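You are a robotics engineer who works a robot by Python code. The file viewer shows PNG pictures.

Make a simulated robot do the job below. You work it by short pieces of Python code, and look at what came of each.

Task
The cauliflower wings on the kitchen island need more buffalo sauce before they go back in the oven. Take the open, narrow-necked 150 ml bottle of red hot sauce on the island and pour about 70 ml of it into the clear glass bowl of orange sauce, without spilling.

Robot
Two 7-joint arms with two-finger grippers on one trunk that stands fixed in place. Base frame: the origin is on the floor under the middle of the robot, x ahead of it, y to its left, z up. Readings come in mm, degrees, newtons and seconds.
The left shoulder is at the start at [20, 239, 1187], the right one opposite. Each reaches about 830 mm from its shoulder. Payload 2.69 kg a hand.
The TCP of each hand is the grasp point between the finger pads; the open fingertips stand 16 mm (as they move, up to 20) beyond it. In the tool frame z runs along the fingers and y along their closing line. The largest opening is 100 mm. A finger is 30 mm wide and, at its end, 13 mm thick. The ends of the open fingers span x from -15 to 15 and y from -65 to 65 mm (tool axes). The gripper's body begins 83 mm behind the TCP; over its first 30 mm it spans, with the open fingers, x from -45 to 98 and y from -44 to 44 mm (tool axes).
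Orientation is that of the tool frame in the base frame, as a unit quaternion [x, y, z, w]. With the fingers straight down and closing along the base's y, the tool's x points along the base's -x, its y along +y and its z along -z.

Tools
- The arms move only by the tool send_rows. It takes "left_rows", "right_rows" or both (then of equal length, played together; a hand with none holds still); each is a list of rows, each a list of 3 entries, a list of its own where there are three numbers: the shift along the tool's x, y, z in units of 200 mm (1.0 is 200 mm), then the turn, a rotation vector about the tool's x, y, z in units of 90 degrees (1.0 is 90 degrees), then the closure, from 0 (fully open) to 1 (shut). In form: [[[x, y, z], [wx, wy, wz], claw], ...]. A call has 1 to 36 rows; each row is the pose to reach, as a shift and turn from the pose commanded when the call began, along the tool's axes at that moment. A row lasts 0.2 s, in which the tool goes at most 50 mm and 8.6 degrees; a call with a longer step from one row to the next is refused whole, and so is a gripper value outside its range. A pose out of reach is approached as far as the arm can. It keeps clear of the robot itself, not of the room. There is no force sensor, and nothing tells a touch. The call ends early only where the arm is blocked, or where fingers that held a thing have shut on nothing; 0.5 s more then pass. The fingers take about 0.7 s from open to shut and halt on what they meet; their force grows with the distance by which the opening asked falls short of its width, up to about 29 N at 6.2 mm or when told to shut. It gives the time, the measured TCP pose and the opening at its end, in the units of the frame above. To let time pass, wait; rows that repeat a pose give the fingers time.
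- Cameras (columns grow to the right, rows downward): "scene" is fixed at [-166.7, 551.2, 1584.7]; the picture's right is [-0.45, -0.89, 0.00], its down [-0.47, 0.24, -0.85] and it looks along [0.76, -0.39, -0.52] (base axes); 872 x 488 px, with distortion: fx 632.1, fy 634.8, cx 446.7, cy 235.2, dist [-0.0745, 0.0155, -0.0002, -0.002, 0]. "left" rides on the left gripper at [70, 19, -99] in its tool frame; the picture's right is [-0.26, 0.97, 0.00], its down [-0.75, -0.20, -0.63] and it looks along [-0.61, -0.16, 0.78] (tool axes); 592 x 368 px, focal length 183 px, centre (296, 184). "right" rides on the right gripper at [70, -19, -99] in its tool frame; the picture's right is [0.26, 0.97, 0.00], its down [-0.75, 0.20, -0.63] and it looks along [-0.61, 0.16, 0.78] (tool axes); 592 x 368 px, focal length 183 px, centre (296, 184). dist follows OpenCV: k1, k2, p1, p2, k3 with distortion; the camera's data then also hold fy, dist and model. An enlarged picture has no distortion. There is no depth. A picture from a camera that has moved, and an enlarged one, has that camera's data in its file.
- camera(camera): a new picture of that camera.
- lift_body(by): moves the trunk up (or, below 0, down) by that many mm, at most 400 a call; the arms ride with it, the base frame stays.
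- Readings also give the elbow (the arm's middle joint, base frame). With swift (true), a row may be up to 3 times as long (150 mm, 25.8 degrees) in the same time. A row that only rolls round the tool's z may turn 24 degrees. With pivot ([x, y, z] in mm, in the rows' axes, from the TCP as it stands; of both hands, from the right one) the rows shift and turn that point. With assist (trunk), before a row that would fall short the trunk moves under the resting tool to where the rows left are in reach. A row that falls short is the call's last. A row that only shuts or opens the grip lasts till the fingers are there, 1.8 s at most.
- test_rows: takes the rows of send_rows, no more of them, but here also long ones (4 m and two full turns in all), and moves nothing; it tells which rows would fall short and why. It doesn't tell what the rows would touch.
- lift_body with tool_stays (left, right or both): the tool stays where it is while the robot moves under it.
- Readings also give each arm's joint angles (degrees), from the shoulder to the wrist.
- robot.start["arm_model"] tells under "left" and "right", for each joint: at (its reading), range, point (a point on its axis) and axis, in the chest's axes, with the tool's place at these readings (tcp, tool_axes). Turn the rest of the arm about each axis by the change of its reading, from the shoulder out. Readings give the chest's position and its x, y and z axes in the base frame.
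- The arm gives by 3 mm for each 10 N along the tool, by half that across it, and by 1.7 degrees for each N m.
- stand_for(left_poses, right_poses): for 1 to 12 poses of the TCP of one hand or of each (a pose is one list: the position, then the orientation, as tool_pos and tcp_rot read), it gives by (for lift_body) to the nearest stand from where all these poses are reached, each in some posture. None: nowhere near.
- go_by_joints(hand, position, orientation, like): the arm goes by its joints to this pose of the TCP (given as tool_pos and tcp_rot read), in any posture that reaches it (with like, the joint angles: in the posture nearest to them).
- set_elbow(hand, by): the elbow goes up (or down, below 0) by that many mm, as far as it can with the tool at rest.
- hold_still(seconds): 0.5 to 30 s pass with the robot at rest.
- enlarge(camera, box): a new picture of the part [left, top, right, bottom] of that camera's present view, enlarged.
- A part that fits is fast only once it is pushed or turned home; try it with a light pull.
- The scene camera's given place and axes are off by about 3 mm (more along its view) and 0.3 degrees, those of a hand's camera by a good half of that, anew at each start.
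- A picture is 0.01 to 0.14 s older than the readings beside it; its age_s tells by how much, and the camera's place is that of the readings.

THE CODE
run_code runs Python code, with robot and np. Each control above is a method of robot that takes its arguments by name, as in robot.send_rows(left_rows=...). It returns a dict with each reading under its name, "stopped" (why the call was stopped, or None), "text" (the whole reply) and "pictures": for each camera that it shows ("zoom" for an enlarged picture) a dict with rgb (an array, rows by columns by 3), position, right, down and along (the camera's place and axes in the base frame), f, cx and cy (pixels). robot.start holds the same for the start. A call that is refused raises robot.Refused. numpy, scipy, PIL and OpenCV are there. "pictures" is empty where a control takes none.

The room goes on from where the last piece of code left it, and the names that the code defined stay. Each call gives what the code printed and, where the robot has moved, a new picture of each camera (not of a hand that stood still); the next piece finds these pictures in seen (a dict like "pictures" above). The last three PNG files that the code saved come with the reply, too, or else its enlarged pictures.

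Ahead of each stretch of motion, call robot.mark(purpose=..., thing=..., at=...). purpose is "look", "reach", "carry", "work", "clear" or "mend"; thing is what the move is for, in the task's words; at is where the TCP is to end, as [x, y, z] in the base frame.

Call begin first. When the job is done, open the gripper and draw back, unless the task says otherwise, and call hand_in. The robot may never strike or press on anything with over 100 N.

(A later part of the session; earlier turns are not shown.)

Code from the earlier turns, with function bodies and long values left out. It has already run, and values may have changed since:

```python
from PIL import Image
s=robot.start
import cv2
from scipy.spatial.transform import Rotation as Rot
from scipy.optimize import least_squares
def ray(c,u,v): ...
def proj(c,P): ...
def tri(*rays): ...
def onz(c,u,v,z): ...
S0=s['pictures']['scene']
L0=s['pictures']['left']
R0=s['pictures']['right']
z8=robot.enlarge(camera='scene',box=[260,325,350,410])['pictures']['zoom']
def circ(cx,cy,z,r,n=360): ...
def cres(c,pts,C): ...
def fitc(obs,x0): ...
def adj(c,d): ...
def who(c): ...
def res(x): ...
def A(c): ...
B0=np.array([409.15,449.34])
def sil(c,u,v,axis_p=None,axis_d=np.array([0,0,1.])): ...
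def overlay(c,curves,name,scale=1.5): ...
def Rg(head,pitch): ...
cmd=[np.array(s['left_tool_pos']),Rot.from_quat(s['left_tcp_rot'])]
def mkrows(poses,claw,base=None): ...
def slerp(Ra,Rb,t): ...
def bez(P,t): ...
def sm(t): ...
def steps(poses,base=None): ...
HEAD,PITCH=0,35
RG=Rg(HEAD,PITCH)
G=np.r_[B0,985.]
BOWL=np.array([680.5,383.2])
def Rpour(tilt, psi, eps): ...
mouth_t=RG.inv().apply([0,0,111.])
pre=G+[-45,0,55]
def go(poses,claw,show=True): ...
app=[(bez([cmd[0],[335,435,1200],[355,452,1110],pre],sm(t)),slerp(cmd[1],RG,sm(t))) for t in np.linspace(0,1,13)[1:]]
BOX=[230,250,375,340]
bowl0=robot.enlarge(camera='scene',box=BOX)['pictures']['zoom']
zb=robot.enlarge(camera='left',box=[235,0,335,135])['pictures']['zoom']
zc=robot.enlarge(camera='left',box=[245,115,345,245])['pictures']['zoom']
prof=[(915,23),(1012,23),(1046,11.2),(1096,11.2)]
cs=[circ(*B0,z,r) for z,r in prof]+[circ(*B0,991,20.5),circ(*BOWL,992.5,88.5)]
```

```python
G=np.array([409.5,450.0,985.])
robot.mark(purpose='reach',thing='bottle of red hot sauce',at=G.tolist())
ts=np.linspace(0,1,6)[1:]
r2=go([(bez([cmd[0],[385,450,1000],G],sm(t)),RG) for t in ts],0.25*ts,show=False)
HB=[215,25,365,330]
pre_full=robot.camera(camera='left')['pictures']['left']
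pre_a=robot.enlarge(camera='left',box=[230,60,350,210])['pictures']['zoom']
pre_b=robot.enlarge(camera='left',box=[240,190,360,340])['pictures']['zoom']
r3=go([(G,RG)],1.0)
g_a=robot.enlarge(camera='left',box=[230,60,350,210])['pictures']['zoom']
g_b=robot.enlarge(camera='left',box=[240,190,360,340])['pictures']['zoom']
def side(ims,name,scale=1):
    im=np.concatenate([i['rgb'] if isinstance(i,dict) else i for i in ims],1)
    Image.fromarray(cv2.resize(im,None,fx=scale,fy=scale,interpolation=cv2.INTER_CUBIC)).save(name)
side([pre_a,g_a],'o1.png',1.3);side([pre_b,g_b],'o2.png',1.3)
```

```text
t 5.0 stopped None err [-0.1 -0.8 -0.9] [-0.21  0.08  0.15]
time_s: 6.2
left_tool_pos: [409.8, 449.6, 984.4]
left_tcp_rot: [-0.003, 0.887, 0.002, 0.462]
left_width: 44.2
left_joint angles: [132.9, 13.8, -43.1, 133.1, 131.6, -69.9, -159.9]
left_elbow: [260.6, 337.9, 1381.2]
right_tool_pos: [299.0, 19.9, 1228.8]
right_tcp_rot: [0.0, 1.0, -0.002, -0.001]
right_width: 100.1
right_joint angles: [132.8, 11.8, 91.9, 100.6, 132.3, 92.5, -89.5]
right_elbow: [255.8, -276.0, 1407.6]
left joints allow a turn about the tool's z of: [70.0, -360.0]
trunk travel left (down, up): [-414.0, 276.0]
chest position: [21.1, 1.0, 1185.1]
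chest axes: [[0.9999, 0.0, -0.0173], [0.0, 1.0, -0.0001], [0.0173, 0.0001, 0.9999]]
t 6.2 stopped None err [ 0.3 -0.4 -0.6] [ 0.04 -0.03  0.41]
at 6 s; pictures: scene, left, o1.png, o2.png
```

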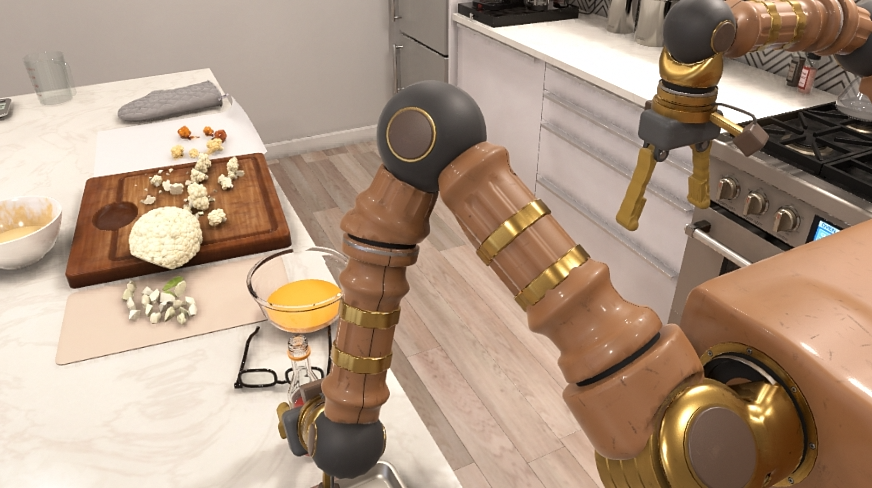

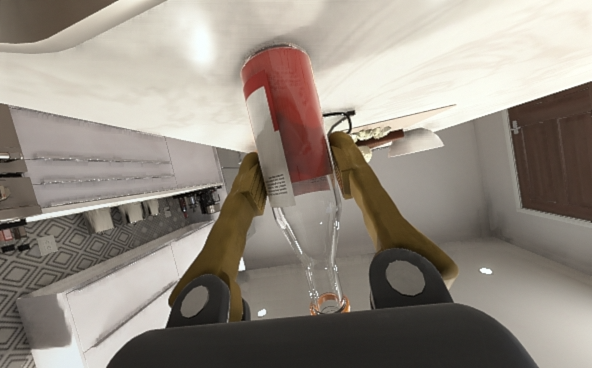

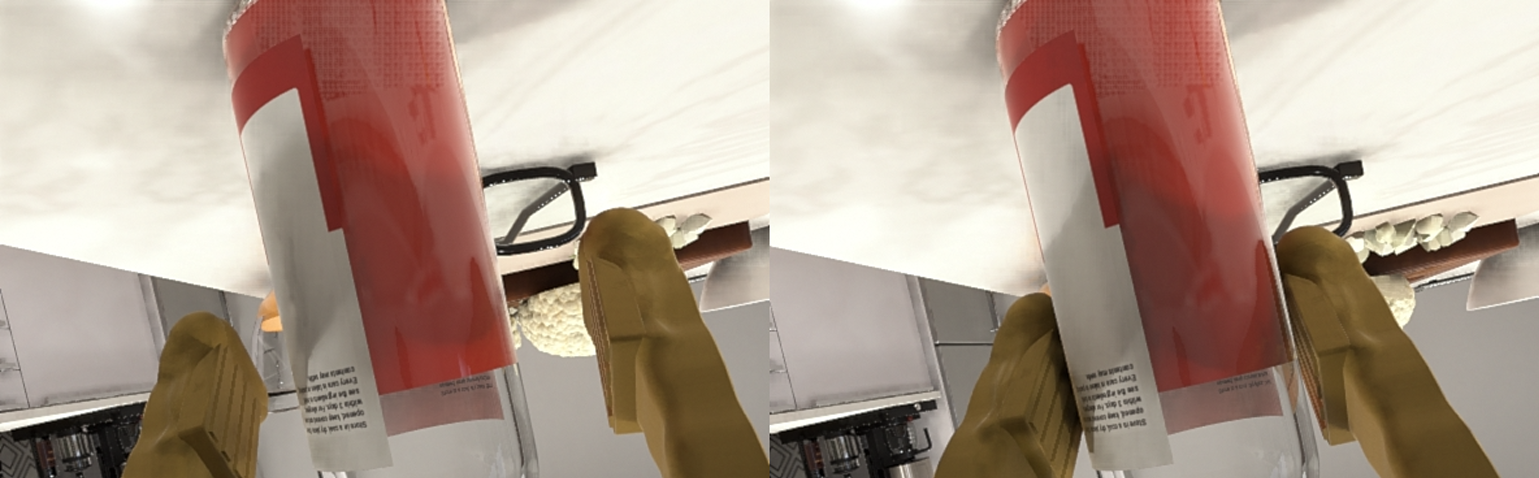

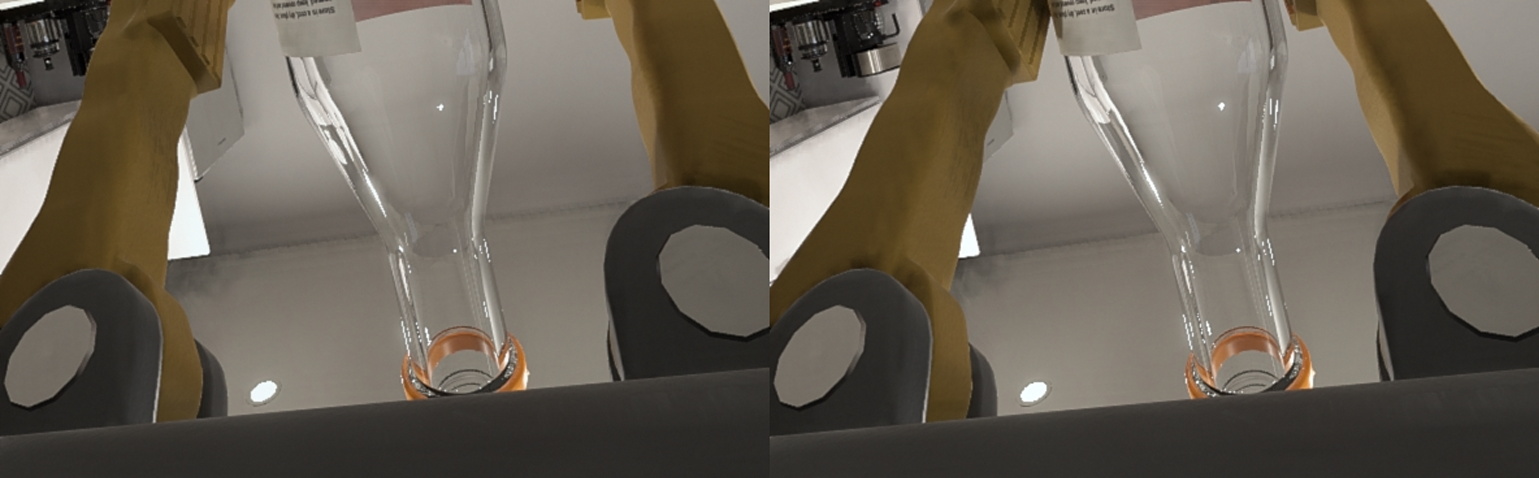

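```python
def oncyl(c,u,v,r,P=None,a=np.array([0,0,1.])):
    if P is None:P=np.array([409.5,450.5,0])
    o,d=ray(c,u,v);w=o-P;wp=w-(w@a)*a;dp=d-(d@a)*a
    aa,bb,cc=dp@dp,2*wp@dp,wp@wp-r*r
    t=(-bb-np.sqrt(bb*bb-4*aa*cc))/(2*aa);return o+t*d
g_c=robot.enlarge(camera='left',box=[235,30,325,100])['pictures']['zoom']
g_d=robot.enlarge(camera='left',box=[260,160,350,225])['pictures']['zoom']
g_s=robot.enlarge(camera='scene',box=[260,325,350,410])['pictures']['zoom']
overlay(g_c,[],'o1.png',2);overlay(g_d,[],'o2.png',2)
side([z8['rgb'][20:260,300:520],g_s['rgb'][20:260,300:520]],'o3.png',3)
for p in [(380/1.3,394/1.3),(440/1.3,378/1.3),(500/1.3,365/1.3)]: print(oncyl(pre_a,*p,23,np.array([409.5,450,0])))
print(pre_a['position'])
```

```text
[386.53 448.86 988.75]
[388.59 459.57 988.18]
[398.67 470.29 988.41]
[285.9 469.5 984.5]
at 6 s; pictures: o1.png, o2.png, o3.png
```

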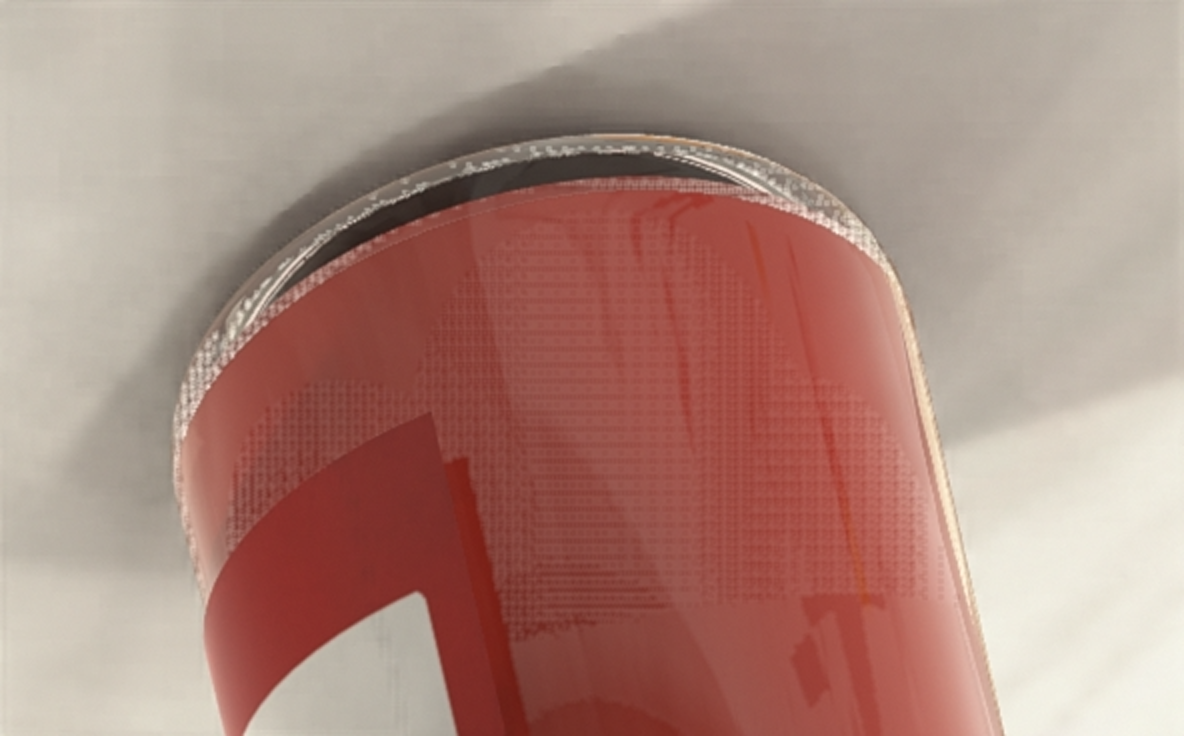

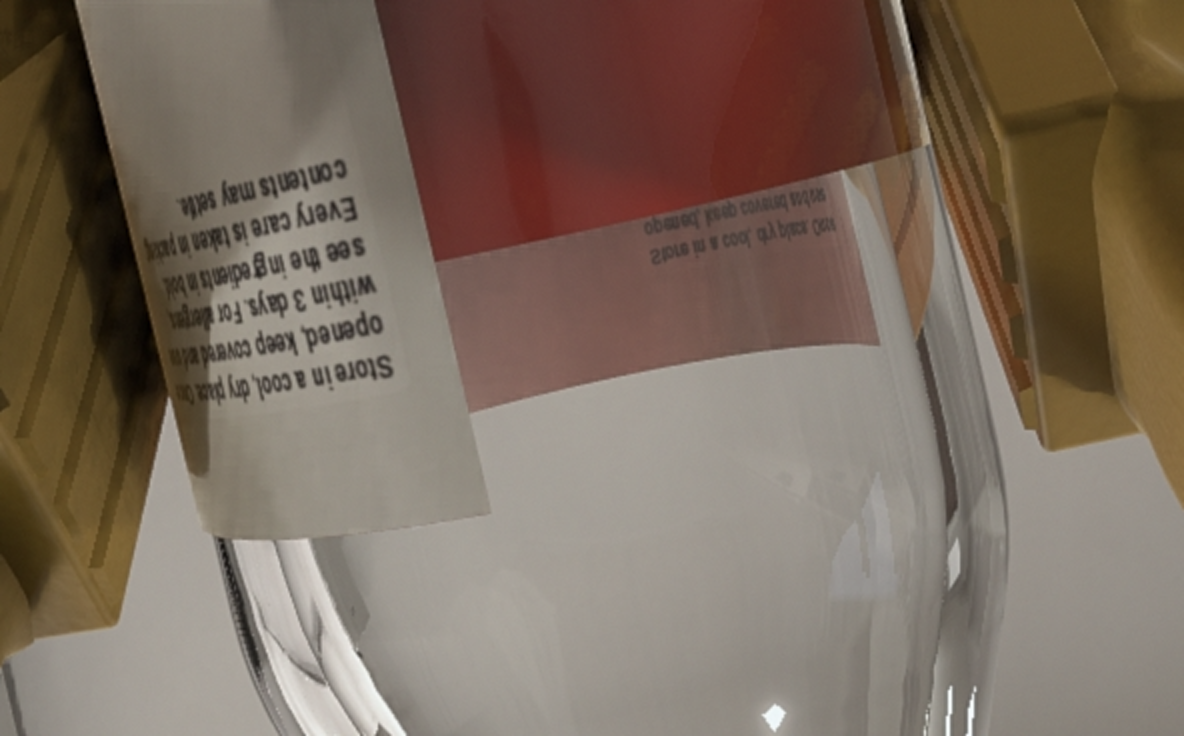

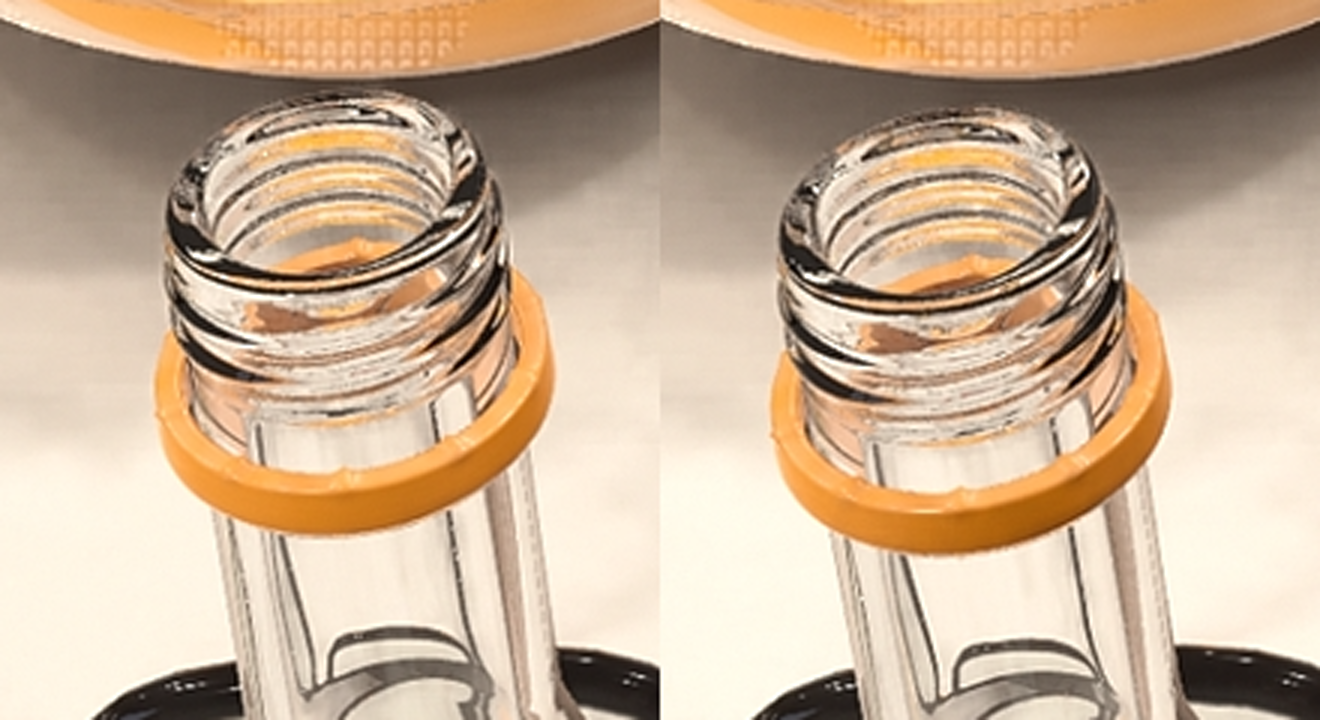

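```python
Pg=np.array([409.5,451,0])
for p in [(930,147),(875,160),(998,450),(938,460),(215,540),(80,10),(150,310),(903,10)]: print(p,sil(g_d,p[0]/2,p[1]/2,Pg))
for p in [(175,470),(925,350),(1000,720),(222,720)]: print(p,sil(g_c,p[0]/2,p[1]/2,Pg))
for p in [(520,143),(528,186),(531,197)]: print(p,oncyl(g_c,p[0]/2,p[1]/2,23,np.array([409.5,450.3,0])))
for p in [(440,263),(640,216),(840,172),(492,513)]: print(p,oncyl(g_d,p[0]/2,p[1]/2,23,Pg))
hs=np.arange(5,182,0.25)+.125
def rin(h,rb=20.1): return np.interp(h,[5,7,98,105,132,182],[rb-1.5,rb,rb,rb-1.7,8.4,8.4])
def vol(tilt,lvl,hmax=182):
    # lvl: height of the surface over the centre of the bottle's base
    t=np.radians(tilt);r=rin(hs);d=np.clip((hs*np.cos(t)-lvl)/max(np.sin(t),1e-6)/r,-1,1)
    return float((r*r*(np.arccos(d)-d*np.sqrt(1-d*d))*(hs<hmax)).sum()*.25/1000)
print('cap',vol(0,200),'V0',vol(0,74.4))
for t in [76,78,80,82,84,86,88,90,91,92,93,94,95,96,98,100]:
    a=np.radians(t);l1=182*np.cos(a)-8.4*np.sin(a);l2=132*np.cos(a)-8.4*np.sin(a)
    print(t,round(vol(t,l1),1),round(vol(t,max(l1,l2),132 if t>90 else 182),1))
```

```text
(930, 147) (np.float64(990.5), np.float64(-25.4))
(875, 160) (np.float64(990.6), np.float64(-22.2))
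(998, 450) (np.float64(1008.5), np.float64(-25.7))
(938, 460) (np.float64(1008.6), np.float64(-22.2))
(215, 540) (np.float64(1004.3), np.float64(21.0))
(80, 10) (np.float64(972.2), np.float64(21.8))
(150, 310) (np.float64(990.1), np.float64(21.7))
(903, 10) (np.float64(982.4), np.float64(-25.5))
(175, 470) (np.float64(915.9), np.float64(21.8))
(925, 350) (np.float64(919.4), np.float64(-25.0))
(1000, 720) (np.float64(941.7), np.float64(-25.0))
(222, 720) (np.float64(931.2), np.float64(22.4))
(520, 143) [387.53 457.1  914.74]
(528, 186) [387.51 457.04 916.9 ]
(531, 197) [387.52 457.07 917.46]
(440, 263) [386.5  450.8  990.25]
(640, 216) [388.68 460.76 990.1 ]
(840, 172) [397.99 470.91 990.4 ]
(492, 513) [ 386.5   450.66 1002.95]
cap 153.02963604910417 V0 88.02707787858792
76 140.1 140.1
78 133.7 133.7
80 123.9 123.9
82 108.9 108.9
84 90.5 90.5
86 70.9 70.9
88 51.2 51.2
90 32.7 32.7
91 24.3 27.8
92 16.7 23.1
93 10.0 18.7
94 5.0 14.6
95 2.1 11.1
96 0.7 8.4
98 0.0 5.0
100 0.0 3.1
at 6 s; pictures: none, as the robot has not moved
```

```python
Rm=Rot.from_quat(r3['left_tcp_rot']);pm=np.array(r3['left_tool_pos'])
a_w=np.array([0,np.sin(np.radians(.6)),1]);a_w/=np.linalg.norm(a_w)
base_w=np.array([409.3,450.8,914.5])
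a_t=Rm.inv().apply(a_w);base_t=Rm.inv().apply(base_w-pm);mouth_t=base_t+182*a_t
e1=np.cross(a_t,[0,1,0]);e1/=np.linalg.norm(e1);e2=np.cross(a_t,e1)
bp=np.array([base_t+h*a_t+np.interp(h,[0,98,132,158,160,166,168,182],[23.5,23.5,11.5,11.5,14.5,14.5,12,12])*(np.cos(q)*e1+np.sin(q)*e2) for h in np.arange(0,183,3) for q in np.linspace(0,6.28,24)])
def box(x,y,z): return np.array([[a,b,c] for a in np.linspace(*x,8) for b in np.linspace(*y,8) for c in np.linspace(*z,8)])
gp=np.concatenate([box((-15,15),(-44,44),(-30,20)),box((-15,15),(-54,54),(-50,-30)),box((-15,15),(-63,63),(-85,-50)),box((-45,98),(-44,44),(-113,-83)),box((-50,50),(-50,50),(-255,-113))])
rimC=circ(*BOWL,995,87,180)
from scipy.spatial import cKDTree
rt=cKDTree(rimC)
def clear(p,R):
    b=R.apply(bp)+p;g=R.apply(gp)+p
    return rt.query(b)[0].min().round(),rt.query(g)[0].min().round(),b[:,2].min().round(),g[:,2].min().round()
PSI,EPS=110,22
dirp=np.array([np.cos(np.radians(PSI)),np.sin(np.radians(PSI))])
def pourpose(tilt):
    R=Rpour(tilt,PSI,EPS)
    zz=np.interp(tilt,[60,70,78,84,90,96],[1092,1066,1049,1040,1031,1025])
    off=np.interp(tilt,[60,78,96],[-28,-12,-10])
    return np.r_[BOWL+off*dirp,zz]-R.apply(mouth_t),R
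def truetilt(R): return np.degrees(np.arccos(R.apply(a_t)[2]))
for t in (60,70,78,84,88,92,95): print(t,pourpose(t)[0],round(truetilt(pourpose(t)[1]),2),clear(*pourpose(t)))
T1=76
def carry(u,T=T1):
    pe,Re=pourpose(T)
    p=bez([G,G+[0,0,130],[500,405,1120],[650,300,1090],pe],u)
    w=sm(np.clip((u-.22)/.78,0,1));w2=sm(np.clip((u-.08)/.8,0,1))
    ax=np.array([-dirp[1],dirp[0],0])
    return p,Rot.from_rotvec(ax*np.radians(T*w))*Rot.from_euler('z',(PSI-90+EPS)*w2,degrees=True)*RG
cp=[carry(0.5*sm(t)+0.5*(t*t*(2-t))) for t in np.linspace(0,1,29)[1:]]
print(steps(cp))
for p,R in cp: print(p,round(truetilt(R)),clear(p,R))
print(robot.test_rows(left_rows=mkrows(cp+[pourpose(t) for t in(84,90,96)],1))['text'])
```

```text
60 [ 725.25  264.9  1038.38] 60.61 (np.float64(32.0), np.float64(12.0), np.float64(982.0), np.float64(989.0))
70 [ 724.89  265.91 1030.3 ] 70.61 (np.float64(21.0), np.float64(5.0), np.float64(983.0), np.float64(981.0))
78 [ 723.8   268.89 1028.44] 78.61 (np.float64(15.0), np.float64(2.0), np.float64(990.0), np.float64(980.0))
84 [ 724.1   268.07 1031.07] 84.61 (np.float64(15.0), np.float64(6.0), np.float64(1000.0), np.float64(981.0))
88 [ 724.07  268.16 1032.89] 88.61 (np.float64(15.0), np.float64(7.0), np.float64(1006.0), np.float64(983.0))
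92 [ 723.85  268.76 1035.71] 92.61 (np.float64(16.0), np.float64(9.0), np.float64(1009.0), np.float64(986.0))
95 [ 723.56  269.55 1038.56] 95.61 (np.float64(18.0), np.float64(10.0), np.float64(1011.0), np.float64(989.0))
(np.float64(24.783862343701053), np.float64(8.01473144192275))
[409.51 450.   986.62] 1 (np.float64(170.0), np.float64(160.0), np.float64(916.0), np.float64(954.0))
[409.58 449.96 991.24] 1 (np.float64(170.0), np.float64(160.0), np.float64(921.0), np.float64(959.0))
[409.89 449.8  998.43] 1 (np.float64(169.0), np.float64(160.0), np.float64(928.0), np.float64(966.0))
[ 410.67  449.41 1007.66] 1 (np.float64(168.0), np.float64(159.0), np.float64(937.0), np.float64(975.0))
[ 412.2   448.61 1018.34] 1 (np.float64(167.0), np.float64(159.0), np.float64(948.0), np.float64(986.0))
[ 414.8   447.25 1029.87] 1 (np.float64(164.0), np.float64(159.0), np.float64(960.0), np.float64(997.0))
[ 418.76  445.14 1041.65] 1 (np.float64(159.0), np.float64(157.0), np.float64(971.0), np.float64(1009.0))
[ 424.34  442.11 1053.16] 1 (np.float64(153.0), np.float64(155.0), np.float64(983.0), np.float64(1020.0))
[ 431.78  438.   1063.91] 1 (np.float64(145.0), np.float64(152.0), np.float64(994.0), np.float64(1031.0))
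[ 441.22  432.69 1073.53] 1 (np.float64(135.0), np.float64(147.0), np.float64(1003.0), np.float64(1040.0))
[ 452.75  426.1  1081.7 ] 3 (np.float64(122.0), np.float64(141.0), np.float64(1011.0), np.float64(1047.0))
[ 466.35  418.21 1088.23] 6 (np.float64(107.0), np.float64(133.0), np.float64(1016.0), np.float64(1050.0))
[ 481.9   409.04 1092.99] 10 (np.float64(91.0), np.float64(124.0), np.float64(1020.0), np.float64(1052.0))
[ 499.23  398.72 1095.94] 15 (np.float64(74.0), np.float64(115.0), np.float64(1022.0), np.float64(1052.0))
[ 518.03  387.39 1097.1 ] 21 (np.float64(59.0), np.float64(103.0), np.float64(1023.0), np.float64(1052.0))
[ 537.98  375.29 1096.56] 28 (np.float64(46.0), np.float64(87.0), np.float64(1023.0), np.float64(1053.0))
[ 558.64  362.7  1094.47] 35 (np.float64(37.0), np.float64(69.0), np.float64(1023.0), np.float64(1050.0))
[ 579.58  349.91 1090.98] 42 (np.float64(32.0), np.float64(54.0), np.float64(1022.0), np.float64(1044.0))
[ 600.35  337.27 1086.31] 49 (np.float64(30.0), np.float64(43.0), np.float64(1022.0), np.float64(1037.0))
[ 620.5   325.09 1080.66] 55 (np.float64(32.0), np.float64(36.0), np.float64(1020.0), np.float64(1031.0))
[ 639.61  313.67 1074.27] 61 (np.float64(36.0), np.float64(29.0), np.float64(1018.0), np.float64(1024.0))
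[ 657.32  303.27 1067.37] 66 (np.float64(38.0), np.float64(23.0), np.float64(1016.0), np.float64(1018.0))
[ 673.36  294.08 1060.21] 70 (np.float64(37.0), np.float64(17.0), np.float64(1012.0), np.float64(1011.0))
[ 687.52  286.23 1053.03] 73 (np.float64(34.0), np.float64(10.0), np.float64(1008.0), np.float64(1004.0))
[ 699.67  279.76 1046.07] 75 (np.float64(29.0), np.float64(4.0), np.float64(1003.0), np.float64(998.0))
[ 709.8   274.63 1039.56] 76 (np.float64(24.0), np.float64(6.0), np.float64(998.0), np.float64(991.0))
[ 717.92  270.74 1033.75] 76 (np.float64(20.0), np.float64(3.0), np.float64(993.0), np.float64(985.0))
[ 724.14  267.96 1028.85] 77 (np.float64(16.0), np.float64(3.0), np.float64(988.0), np.float64(980.0))
every row is in reach
at 6 s; pictures: scene
```

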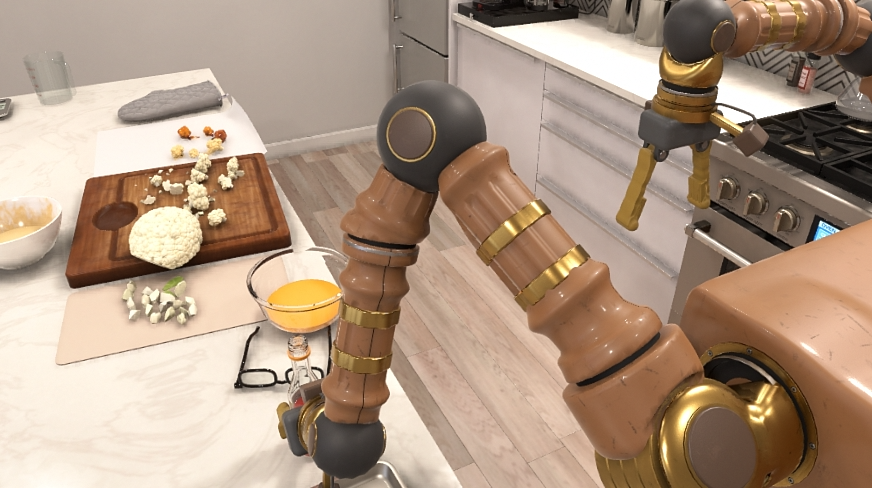

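```python
PSI,EPS=110,28
def pourpose(tilt):
    R=Rpour(tilt,PSI,EPS)
    zz=np.interp(tilt,[60,70,78,84,90,96],[1103,1080,1062,1050,1040,1032])
    off=np.interp(tilt,[60,78,96],[-28,-14,-12])
    return np.r_[BOWL+off*dirp,zz]-R.apply(mouth_t),R
for t in (60,70,78,84,88,92,95): print(t,pourpose(t)[0],round(truetilt(pourpose(t)[1]),2),np.array(clear(*pourpose(t))))
T1=68
def carry(u,T=T1):
    pe,Re=pourpose(T)
    p=bez([G,G+[0,0,135],[500,400,1120],[660,285,1105],pe],u)
    k=np.clip((u-.25)/.75,0,1);w=.5*sm(k)+.5*k*k*(2-k);w2=sm(np.clip((u-.08)/.8,0,1))
    ax=np.array([-dirp[1],dirp[0],0])
    return p,Rot.from_rotvec(ax*np.radians(T*w))*Rot.from_euler('z',(PSI-90+EPS)*w2,degrees=True)*RG
cp=[carry(sm(t)) for t in np.linspace(0,1,27)[1:]]
print(steps(cp))
for p,R in cp[8:]: print(p,round(truetilt(R)),np.array(clear(p,R)),round(np.linalg.norm((p+R.apply(mouth_t))[:2]-BOWL)))
print(robot.test_rows(left_rows=mkrows(cp+[pourpose(t) for t in(76,84,90,96)],1))['text'])
```

```text
60 [ 725.49  265.08 1049.23] 60.58 [  42.   17.  993. 1001.]
70 [ 725.51  265.02 1044.13] 70.58 [ 35.  19. 998. 996.]
78 [ 724.74  267.15 1041.26] 78.58 [  28.   15. 1003.  992.]
84 [ 725.04  266.3  1040.89] 84.58 [  25.   15. 1010.  991.]
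88 [ 725.02  266.38 1042.04] 88.58 [  25.   15. 1016.  992.]
92 [ 724.8   266.97 1043.87] 92.58 [  25.   16. 1018.  993.]
95 [ 724.52  267.75 1045.71] 95.58 [  25.   17. 1019.  995.]
(np.float64(29.248222880227665), np.float64(8.364311916217131))
[ 448.41  426.82 1081.66] 1 [ 128.  144. 1011. 1049.] 238
[ 463.92  417.25 1090.46] 2 [ 112.  135. 1020. 1056.] 223
[ 482.24  405.83 1096.99] 6 [  94.  124. 1025. 1060.] 206
[ 503.04  392.78 1101.18] 10 [  75.  114. 1028. 1062.] 188
[ 525.82  378.42 1103.13] 16 [  58.  103. 1029. 1063.] 168
[ 549.94  363.23 1102.98] 22 [  45.   89. 1029. 1064.] 148
[ 574.66  347.73 1100.96] 29 [  37.   72. 1028. 1059.] 127
[ 599.19  332.51 1097.34] 36 [  33.   59. 1026. 1052.] 106
[ 622.76  318.14 1092.39] 43 [  33.   51. 1024. 1046.] 86
[ 644.66  305.13 1086.43] 49 [  37.   44. 1022. 1039.] 67
[ 664.33  293.87 1079.78] 54 [  44.   37. 1019. 1031.] 49
[ 681.34  284.59 1072.78] 59 [  47.   32. 1015. 1024.] 35
[ 695.5   277.37 1065.81] 62 [  47.   26. 1011. 1017.] 24
[ 706.74  272.09 1059.26] 65 [  45.   20. 1007. 1011.] 19
[ 715.18  268.52 1053.52] 67 [  42.   17. 1003. 1005.] 18
[ 721.02  266.32 1049.01] 68 [  39.   18. 1000. 1001.] 20
[ 724.45  265.16 1046.07] 68 [ 37.  19. 997. 998.] 21
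[ 725.59  264.8  1045.04] 69 [ 36.  19. 996. 997.] 22
every row is in reach
at 6 s; pictures: scene
```

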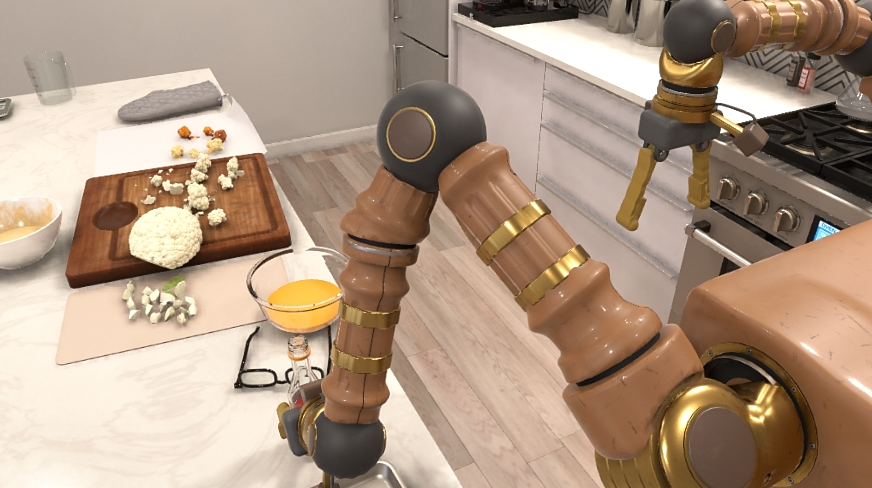

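```python
cp=[carry(sm(t)) for t in np.linspace(0,1,29)[1:]]
robot.mark(purpose='carry',thing='bottle of red hot sauce to the clear glass bowl',at=cp[-1][0].tolist())
r4=go(cp,1.0)
def shots(tag=''):
    d={}
    d['bowl']=robot.enlarge(camera='scene',box=BOX)['pictures']['zoom']
    d['sc']=robot.enlarge(camera='scene',box=[230,170,480,340])['pictures']['zoom']
    d['a']=robot.enlarge(camera='left',box=[230,60,350,210])['pictures']['zoom']
    d['b']=robot.enlarge(camera='left',box=[240,190,360,340])['pictures']['zoom']
    d['r']=robot.enlarge(camera='right',box=[270,200,400,290])['pictures']['zoom']
    return d
d4=shots()
overlay(d4['sc'],[],'o1.png',1.5);side([d4['a'],d4['b']],'o2.png',1.3);overlay(d4['r'],[],'o3.png',2)
```

```text
time_s: 12.9
left_tool_pos: [724.3, 265.7, 1046.7]
left_tcp_rot: [-0.558, 0.689, -0.34, 0.313]
left_width: 44.2
left_joint angles: [125.6, 11.2, 5.6, 77.7, 138.9, -7.9, -70.3]
left_elbow: [293.3, 299.7, 1348.9]
right_tool_pos: [299.1, 19.7, 1228.8]
right_tcp_rot: [0.0, 1.0, -0.002, -0.001]
right_width: 100.1
right_joint angles: [132.8, 11.8, 91.9, 100.7, 132.3, 92.4, -89.5]
right_elbow: [257.1, -277.2, 1406.6]
left joints allow a turn about the tool's z of: [160.0, -270.0]
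trunk travel left (down, up): [-414.0, 276.0]
chest position: [21.4, 0.9, 1185.6]
chest axes: [[0.9998, 0.0, -0.0175], [0.0, 1.0, 0.0], [0.0175, 0.0, 0.9998]]
t 12.9 stopped None err [-1.29  0.9   1.66] [-0.28  0.13  0.04]
at 13 s; pictures: scene, left, o1.png, o2.png, o3.png
```

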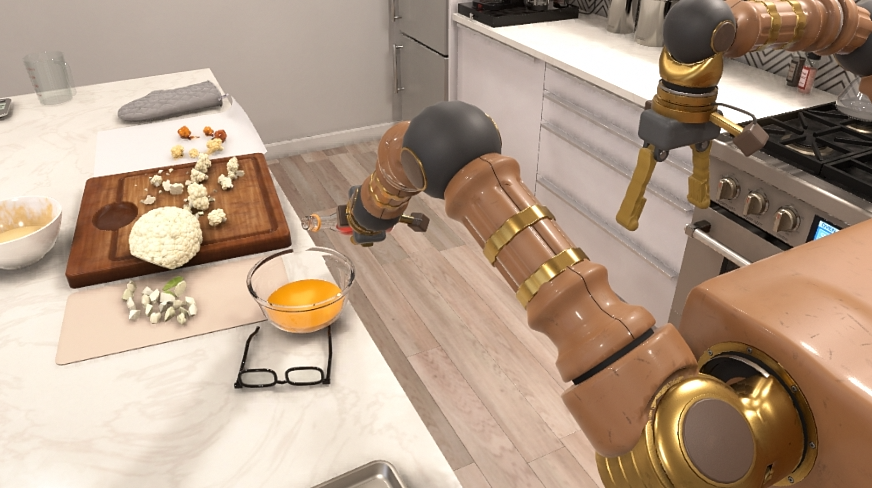

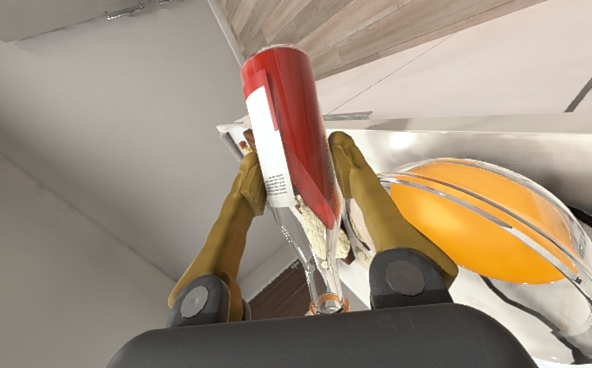

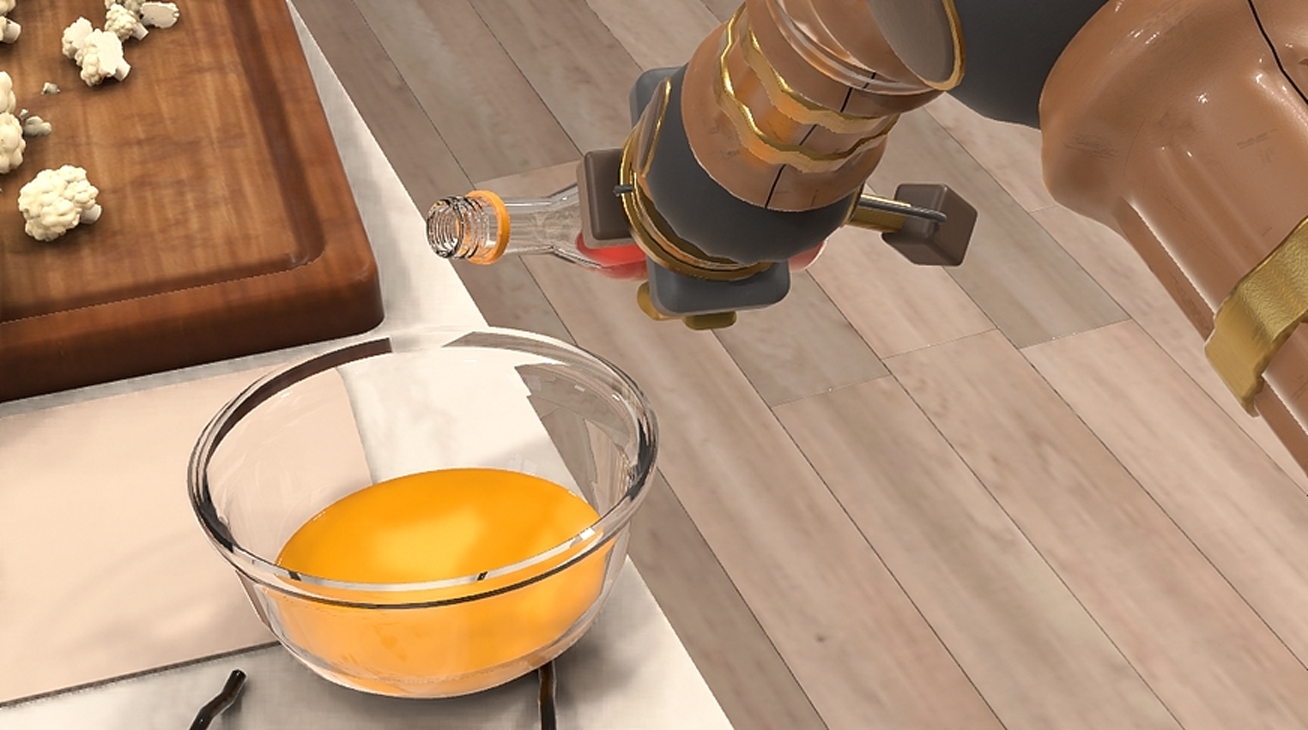

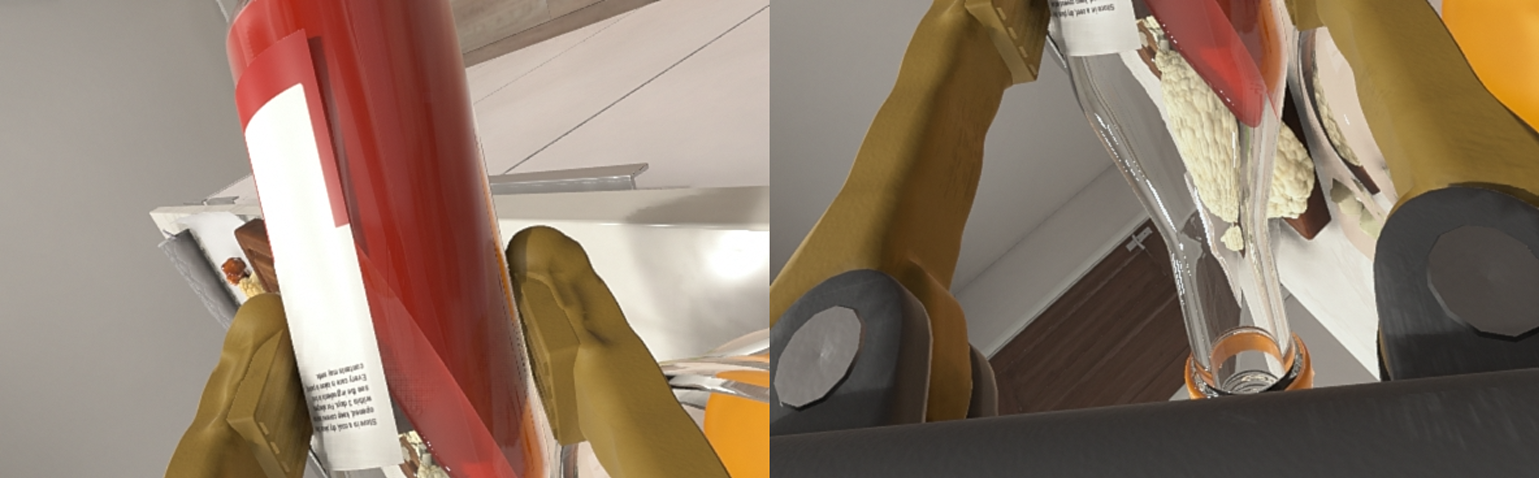

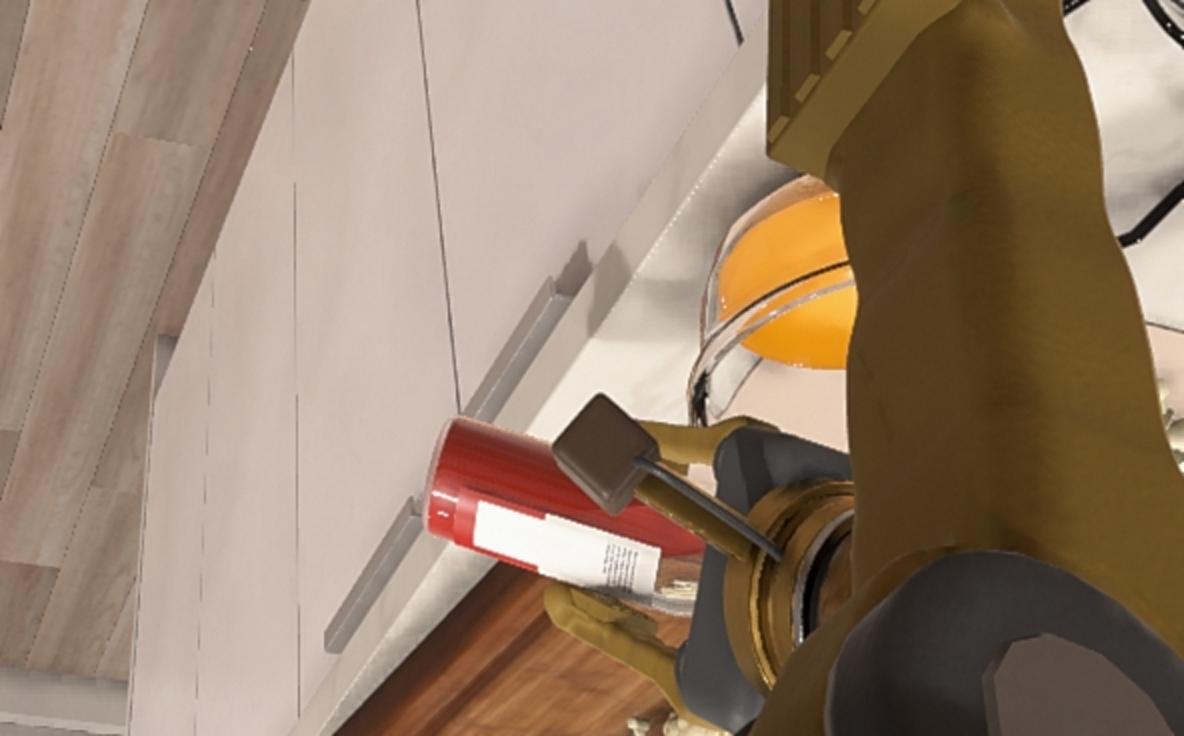

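```python
from scipy.optimize import brentq
def bpose(r):
    R=Rot.from_quat(r['left_tcp_rot']);p=np.array(r['left_tool_pos']);return p,R
# bottle as the hand camera sees it (its own small mount error included)
cam_base_t=Rm.inv().apply(np.array([407.5,452.4,915.6])-pm);cam_a_t=Rm.inv().apply([0,0.009,1]);cam_a_t/=np.linalg.norm(cam_a_t)
def liqline(r,V,cam=True,outer=0):
    p,R=bpose(r);a=R.apply(cam_a_t if cam else a_t);b=p+R.apply(cam_base_t if cam else base_t)
    t=np.degrees(np.arccos(a[2]));lvl=brentq(lambda l:vol(t,l)-V,-80,200)
    up=np.array([0,0,1])-a[2]*a;up/=np.linalg.norm(up);sd=np.cross(a,up)
    h=np.arange(5,182,1.);rr=rin(h);w=(lvl-h*a[2])/up[2];ok=np.abs(w)<rr
    s_=np.sqrt(np.clip(rr*rr-w*w,0,None))
    return [(b+h[:,None]*a+w[:,None]*up+sg*s_[:,None]*sd)[ok] for sg in(1,-1)]
Lc=robot.enlarge(camera='left',box=[330,130,592,330])['pictures']['zoom'];Lc0=Lc
overlay(Lc,[circ(*BOWL,993,88),circ(*BOWL,942.5,64)],'o1.png',2)
WB=[200,40,400,320]
Lw=robot.enlarge(camera='left',box=[240,110,360,250])['pictures']['zoom']
overlay(Lw,liqline(r4,88),'o2.png',2)
p,R=bpose(r4)
overlay(A(d4['sc']),[circ(*BOWL,993,88),circ(*BOWL,942.5,64),np.array([p+R.apply(base_t),p+R.apply(mouth_t),np.r_[(p+R.apply(mouth_t))[:2],942]])],'o3.png',1.5)
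```

```text
at 13 s; pictures: o1.png, o2.png, o3.png
```

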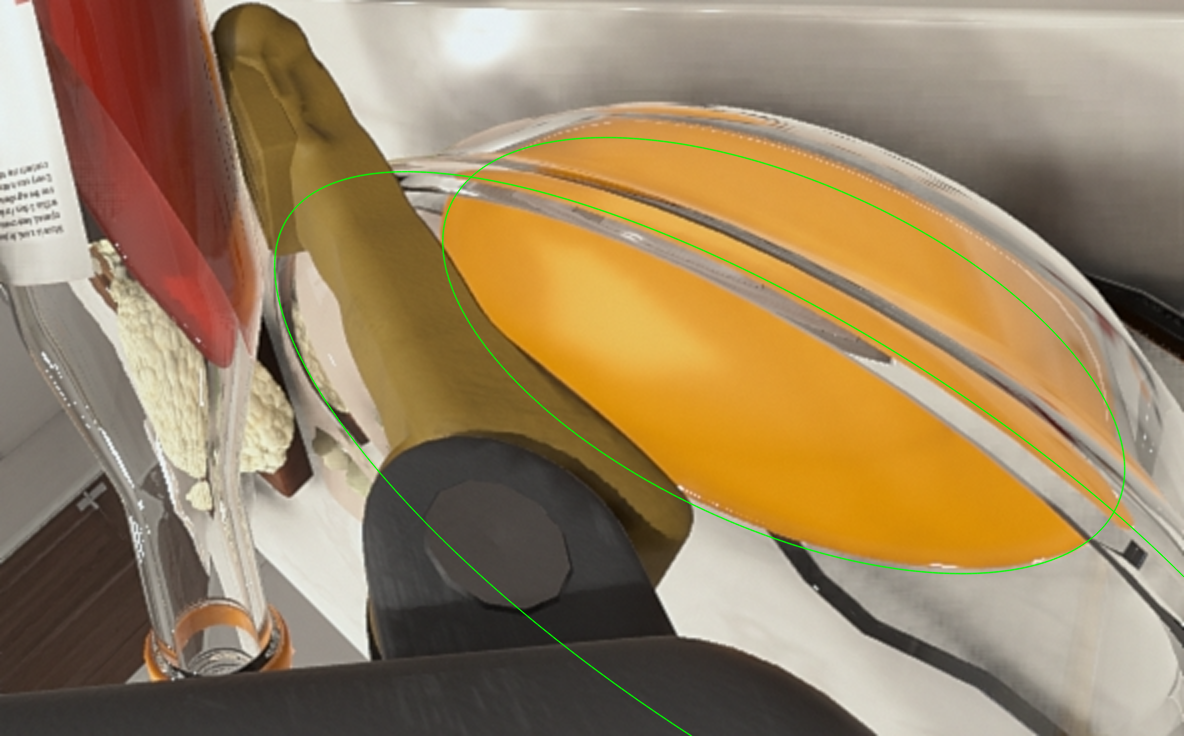

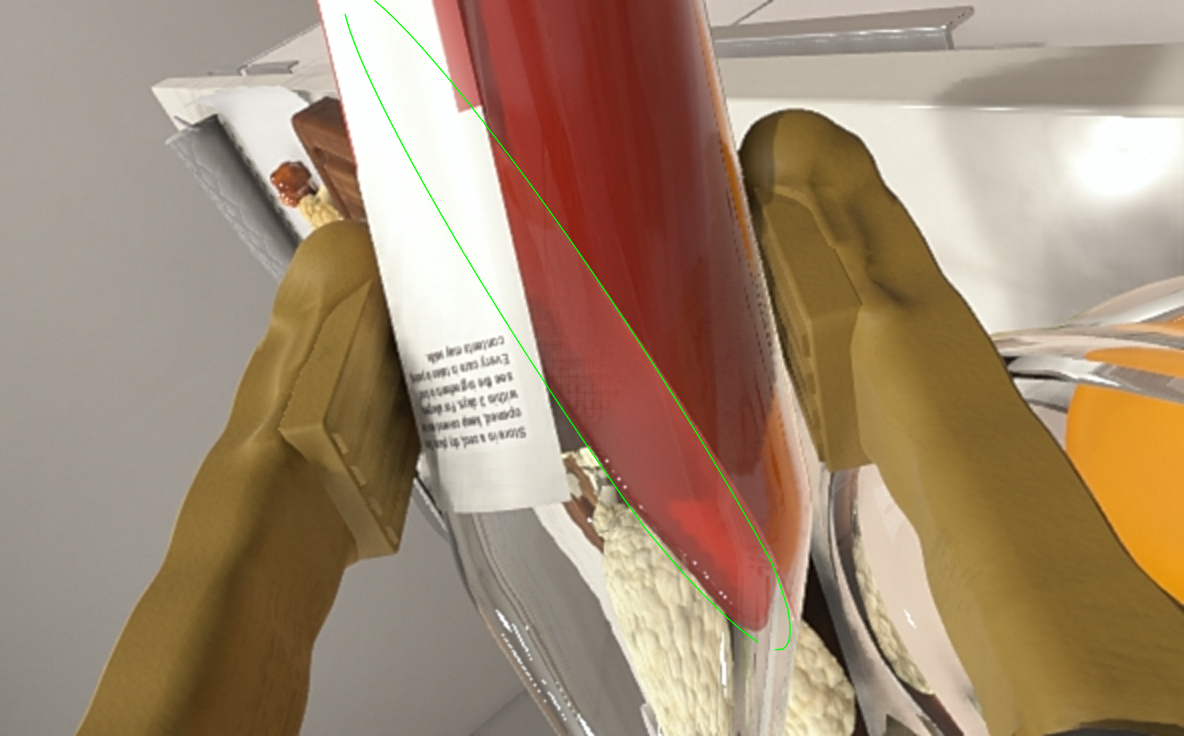

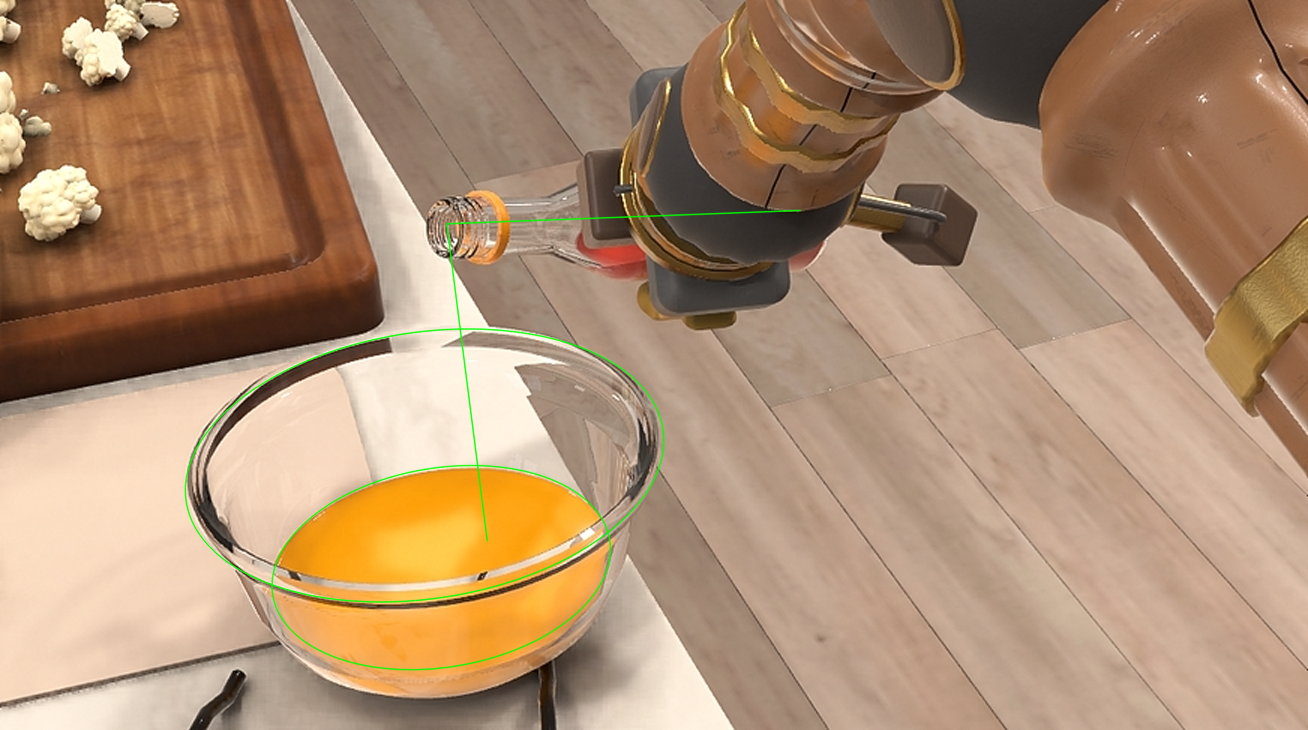

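```python
def bowledge(z):
    im=z['rgb'].astype(float);sat=(im[...,0]-im[...,2])/(im[...,0]+1)
    sat=cv2.GaussianBlur(sat,(0,0),0.8)
    from scipy.ndimage import map_coordinates
    c=np.array([455,265.]);pts=[]
    for q in np.radians(np.arange(187,342,3)):
        d=np.array([np.cos(q)*2,np.sin(q)]);d/=np.linalg.norm(d)
        t=np.arange(30,290,.25);P=c+t[:,None]*d
        v=map_coordinates(sat,[P[:,1],P[:,0]],order=1)
        i=np.argmax(v<0.45)
        if i>0: pts.append(P[i])
    return np.array(pts)
def bowlfit(z,ctr=None,zfix=None):
    pts=bowledge(z);c=A(z)
    if ctr is None:
        r=least_squares(lambda x:cres(c,pts,circ(x[0],x[1],zfix,x[2])),[*BOWL,64],loss='cauchy',f_scale=.2)
    else: r=least_squares(lambda x:cres(c,pts,circ(*ctr,*x)),[944,64],loss='cauchy',f_scale=.2)
    return r.x,np.median(np.abs(r.fun))
x,e=bowlfit(d4['bowl'],zfix=942.5);CTR=x[:2];R0b=x[2];print(x,e)
def bowlvol(z):
    (zz,rr),e=bowlfit(z,CTR);return round(np.pi/3*(zz-942.5)*(rr*rr+rr*R0b+R0b**2)/1000,1),round(zz,2),round(rr,2),round(e,2)
print(bowlvol(bowl0),bowlvol(d4['bowl']))
tl=[69,71.5,74.5,77.5,80,82,83.3,84.2,84.9,85.5,86,86.5,87,87.5,88,88.4,88.8,89.2,89.5,89.8,90]
robot.mark(purpose='work',thing='pour hot sauce into the clear glass bowl',at=pourpose(90)[0].tolist())
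r5=go([pourpose(t) for t in tl],1.0,show=False)
def look(r,Vs):
    b=robot.enlarge(camera='scene',box=BOX);w=robot.enlarge(camera='left',box=[230,40,360,270]);sc=robot.enlarge(camera='scene',box=[230,200,430,340])
    print([x.get('time_s') for x in(b,w,sc)])
    b,w,sc=[x['pictures']['zoom'] for x in(b,w,sc)]
    print('tilt',truetilt(bpose(r)[1]),'bowl',bowlvol(b))
    overlay(sc,[],'o1.png',1.5);overlay(w,[],'o2.png',2.5)
    overlay(w,[min(liqline(r,V),key=lambda c:np.linalg.norm(c.mean(0)-w['position'])) for V in Vs],'o3.png',2.5)
    return b,w,sc
k5=look(r5,[18,30,45])
```

```text
[677.77 384.28  65.04] 0.049745025201800665
(np.float64(-2.1), np.float64(942.34), np.float64(65.1), np.float64(0.04)) (np.float64(0.0), np.float64(942.5), np.float64(65.03), np.float64(0.05))
t 17.5 stopped None err [-0.43  0.29  2.38] [-0.16  0.19 -0.44]
[None, None, None]
tilt 90.67068676035899 bowl (np.float64(7.5), np.float64(943.06), np.float64(65.43), np.float64(0.11))
at 18 s; pictures: scene, left, o1.png, o2.png, o3.png
```

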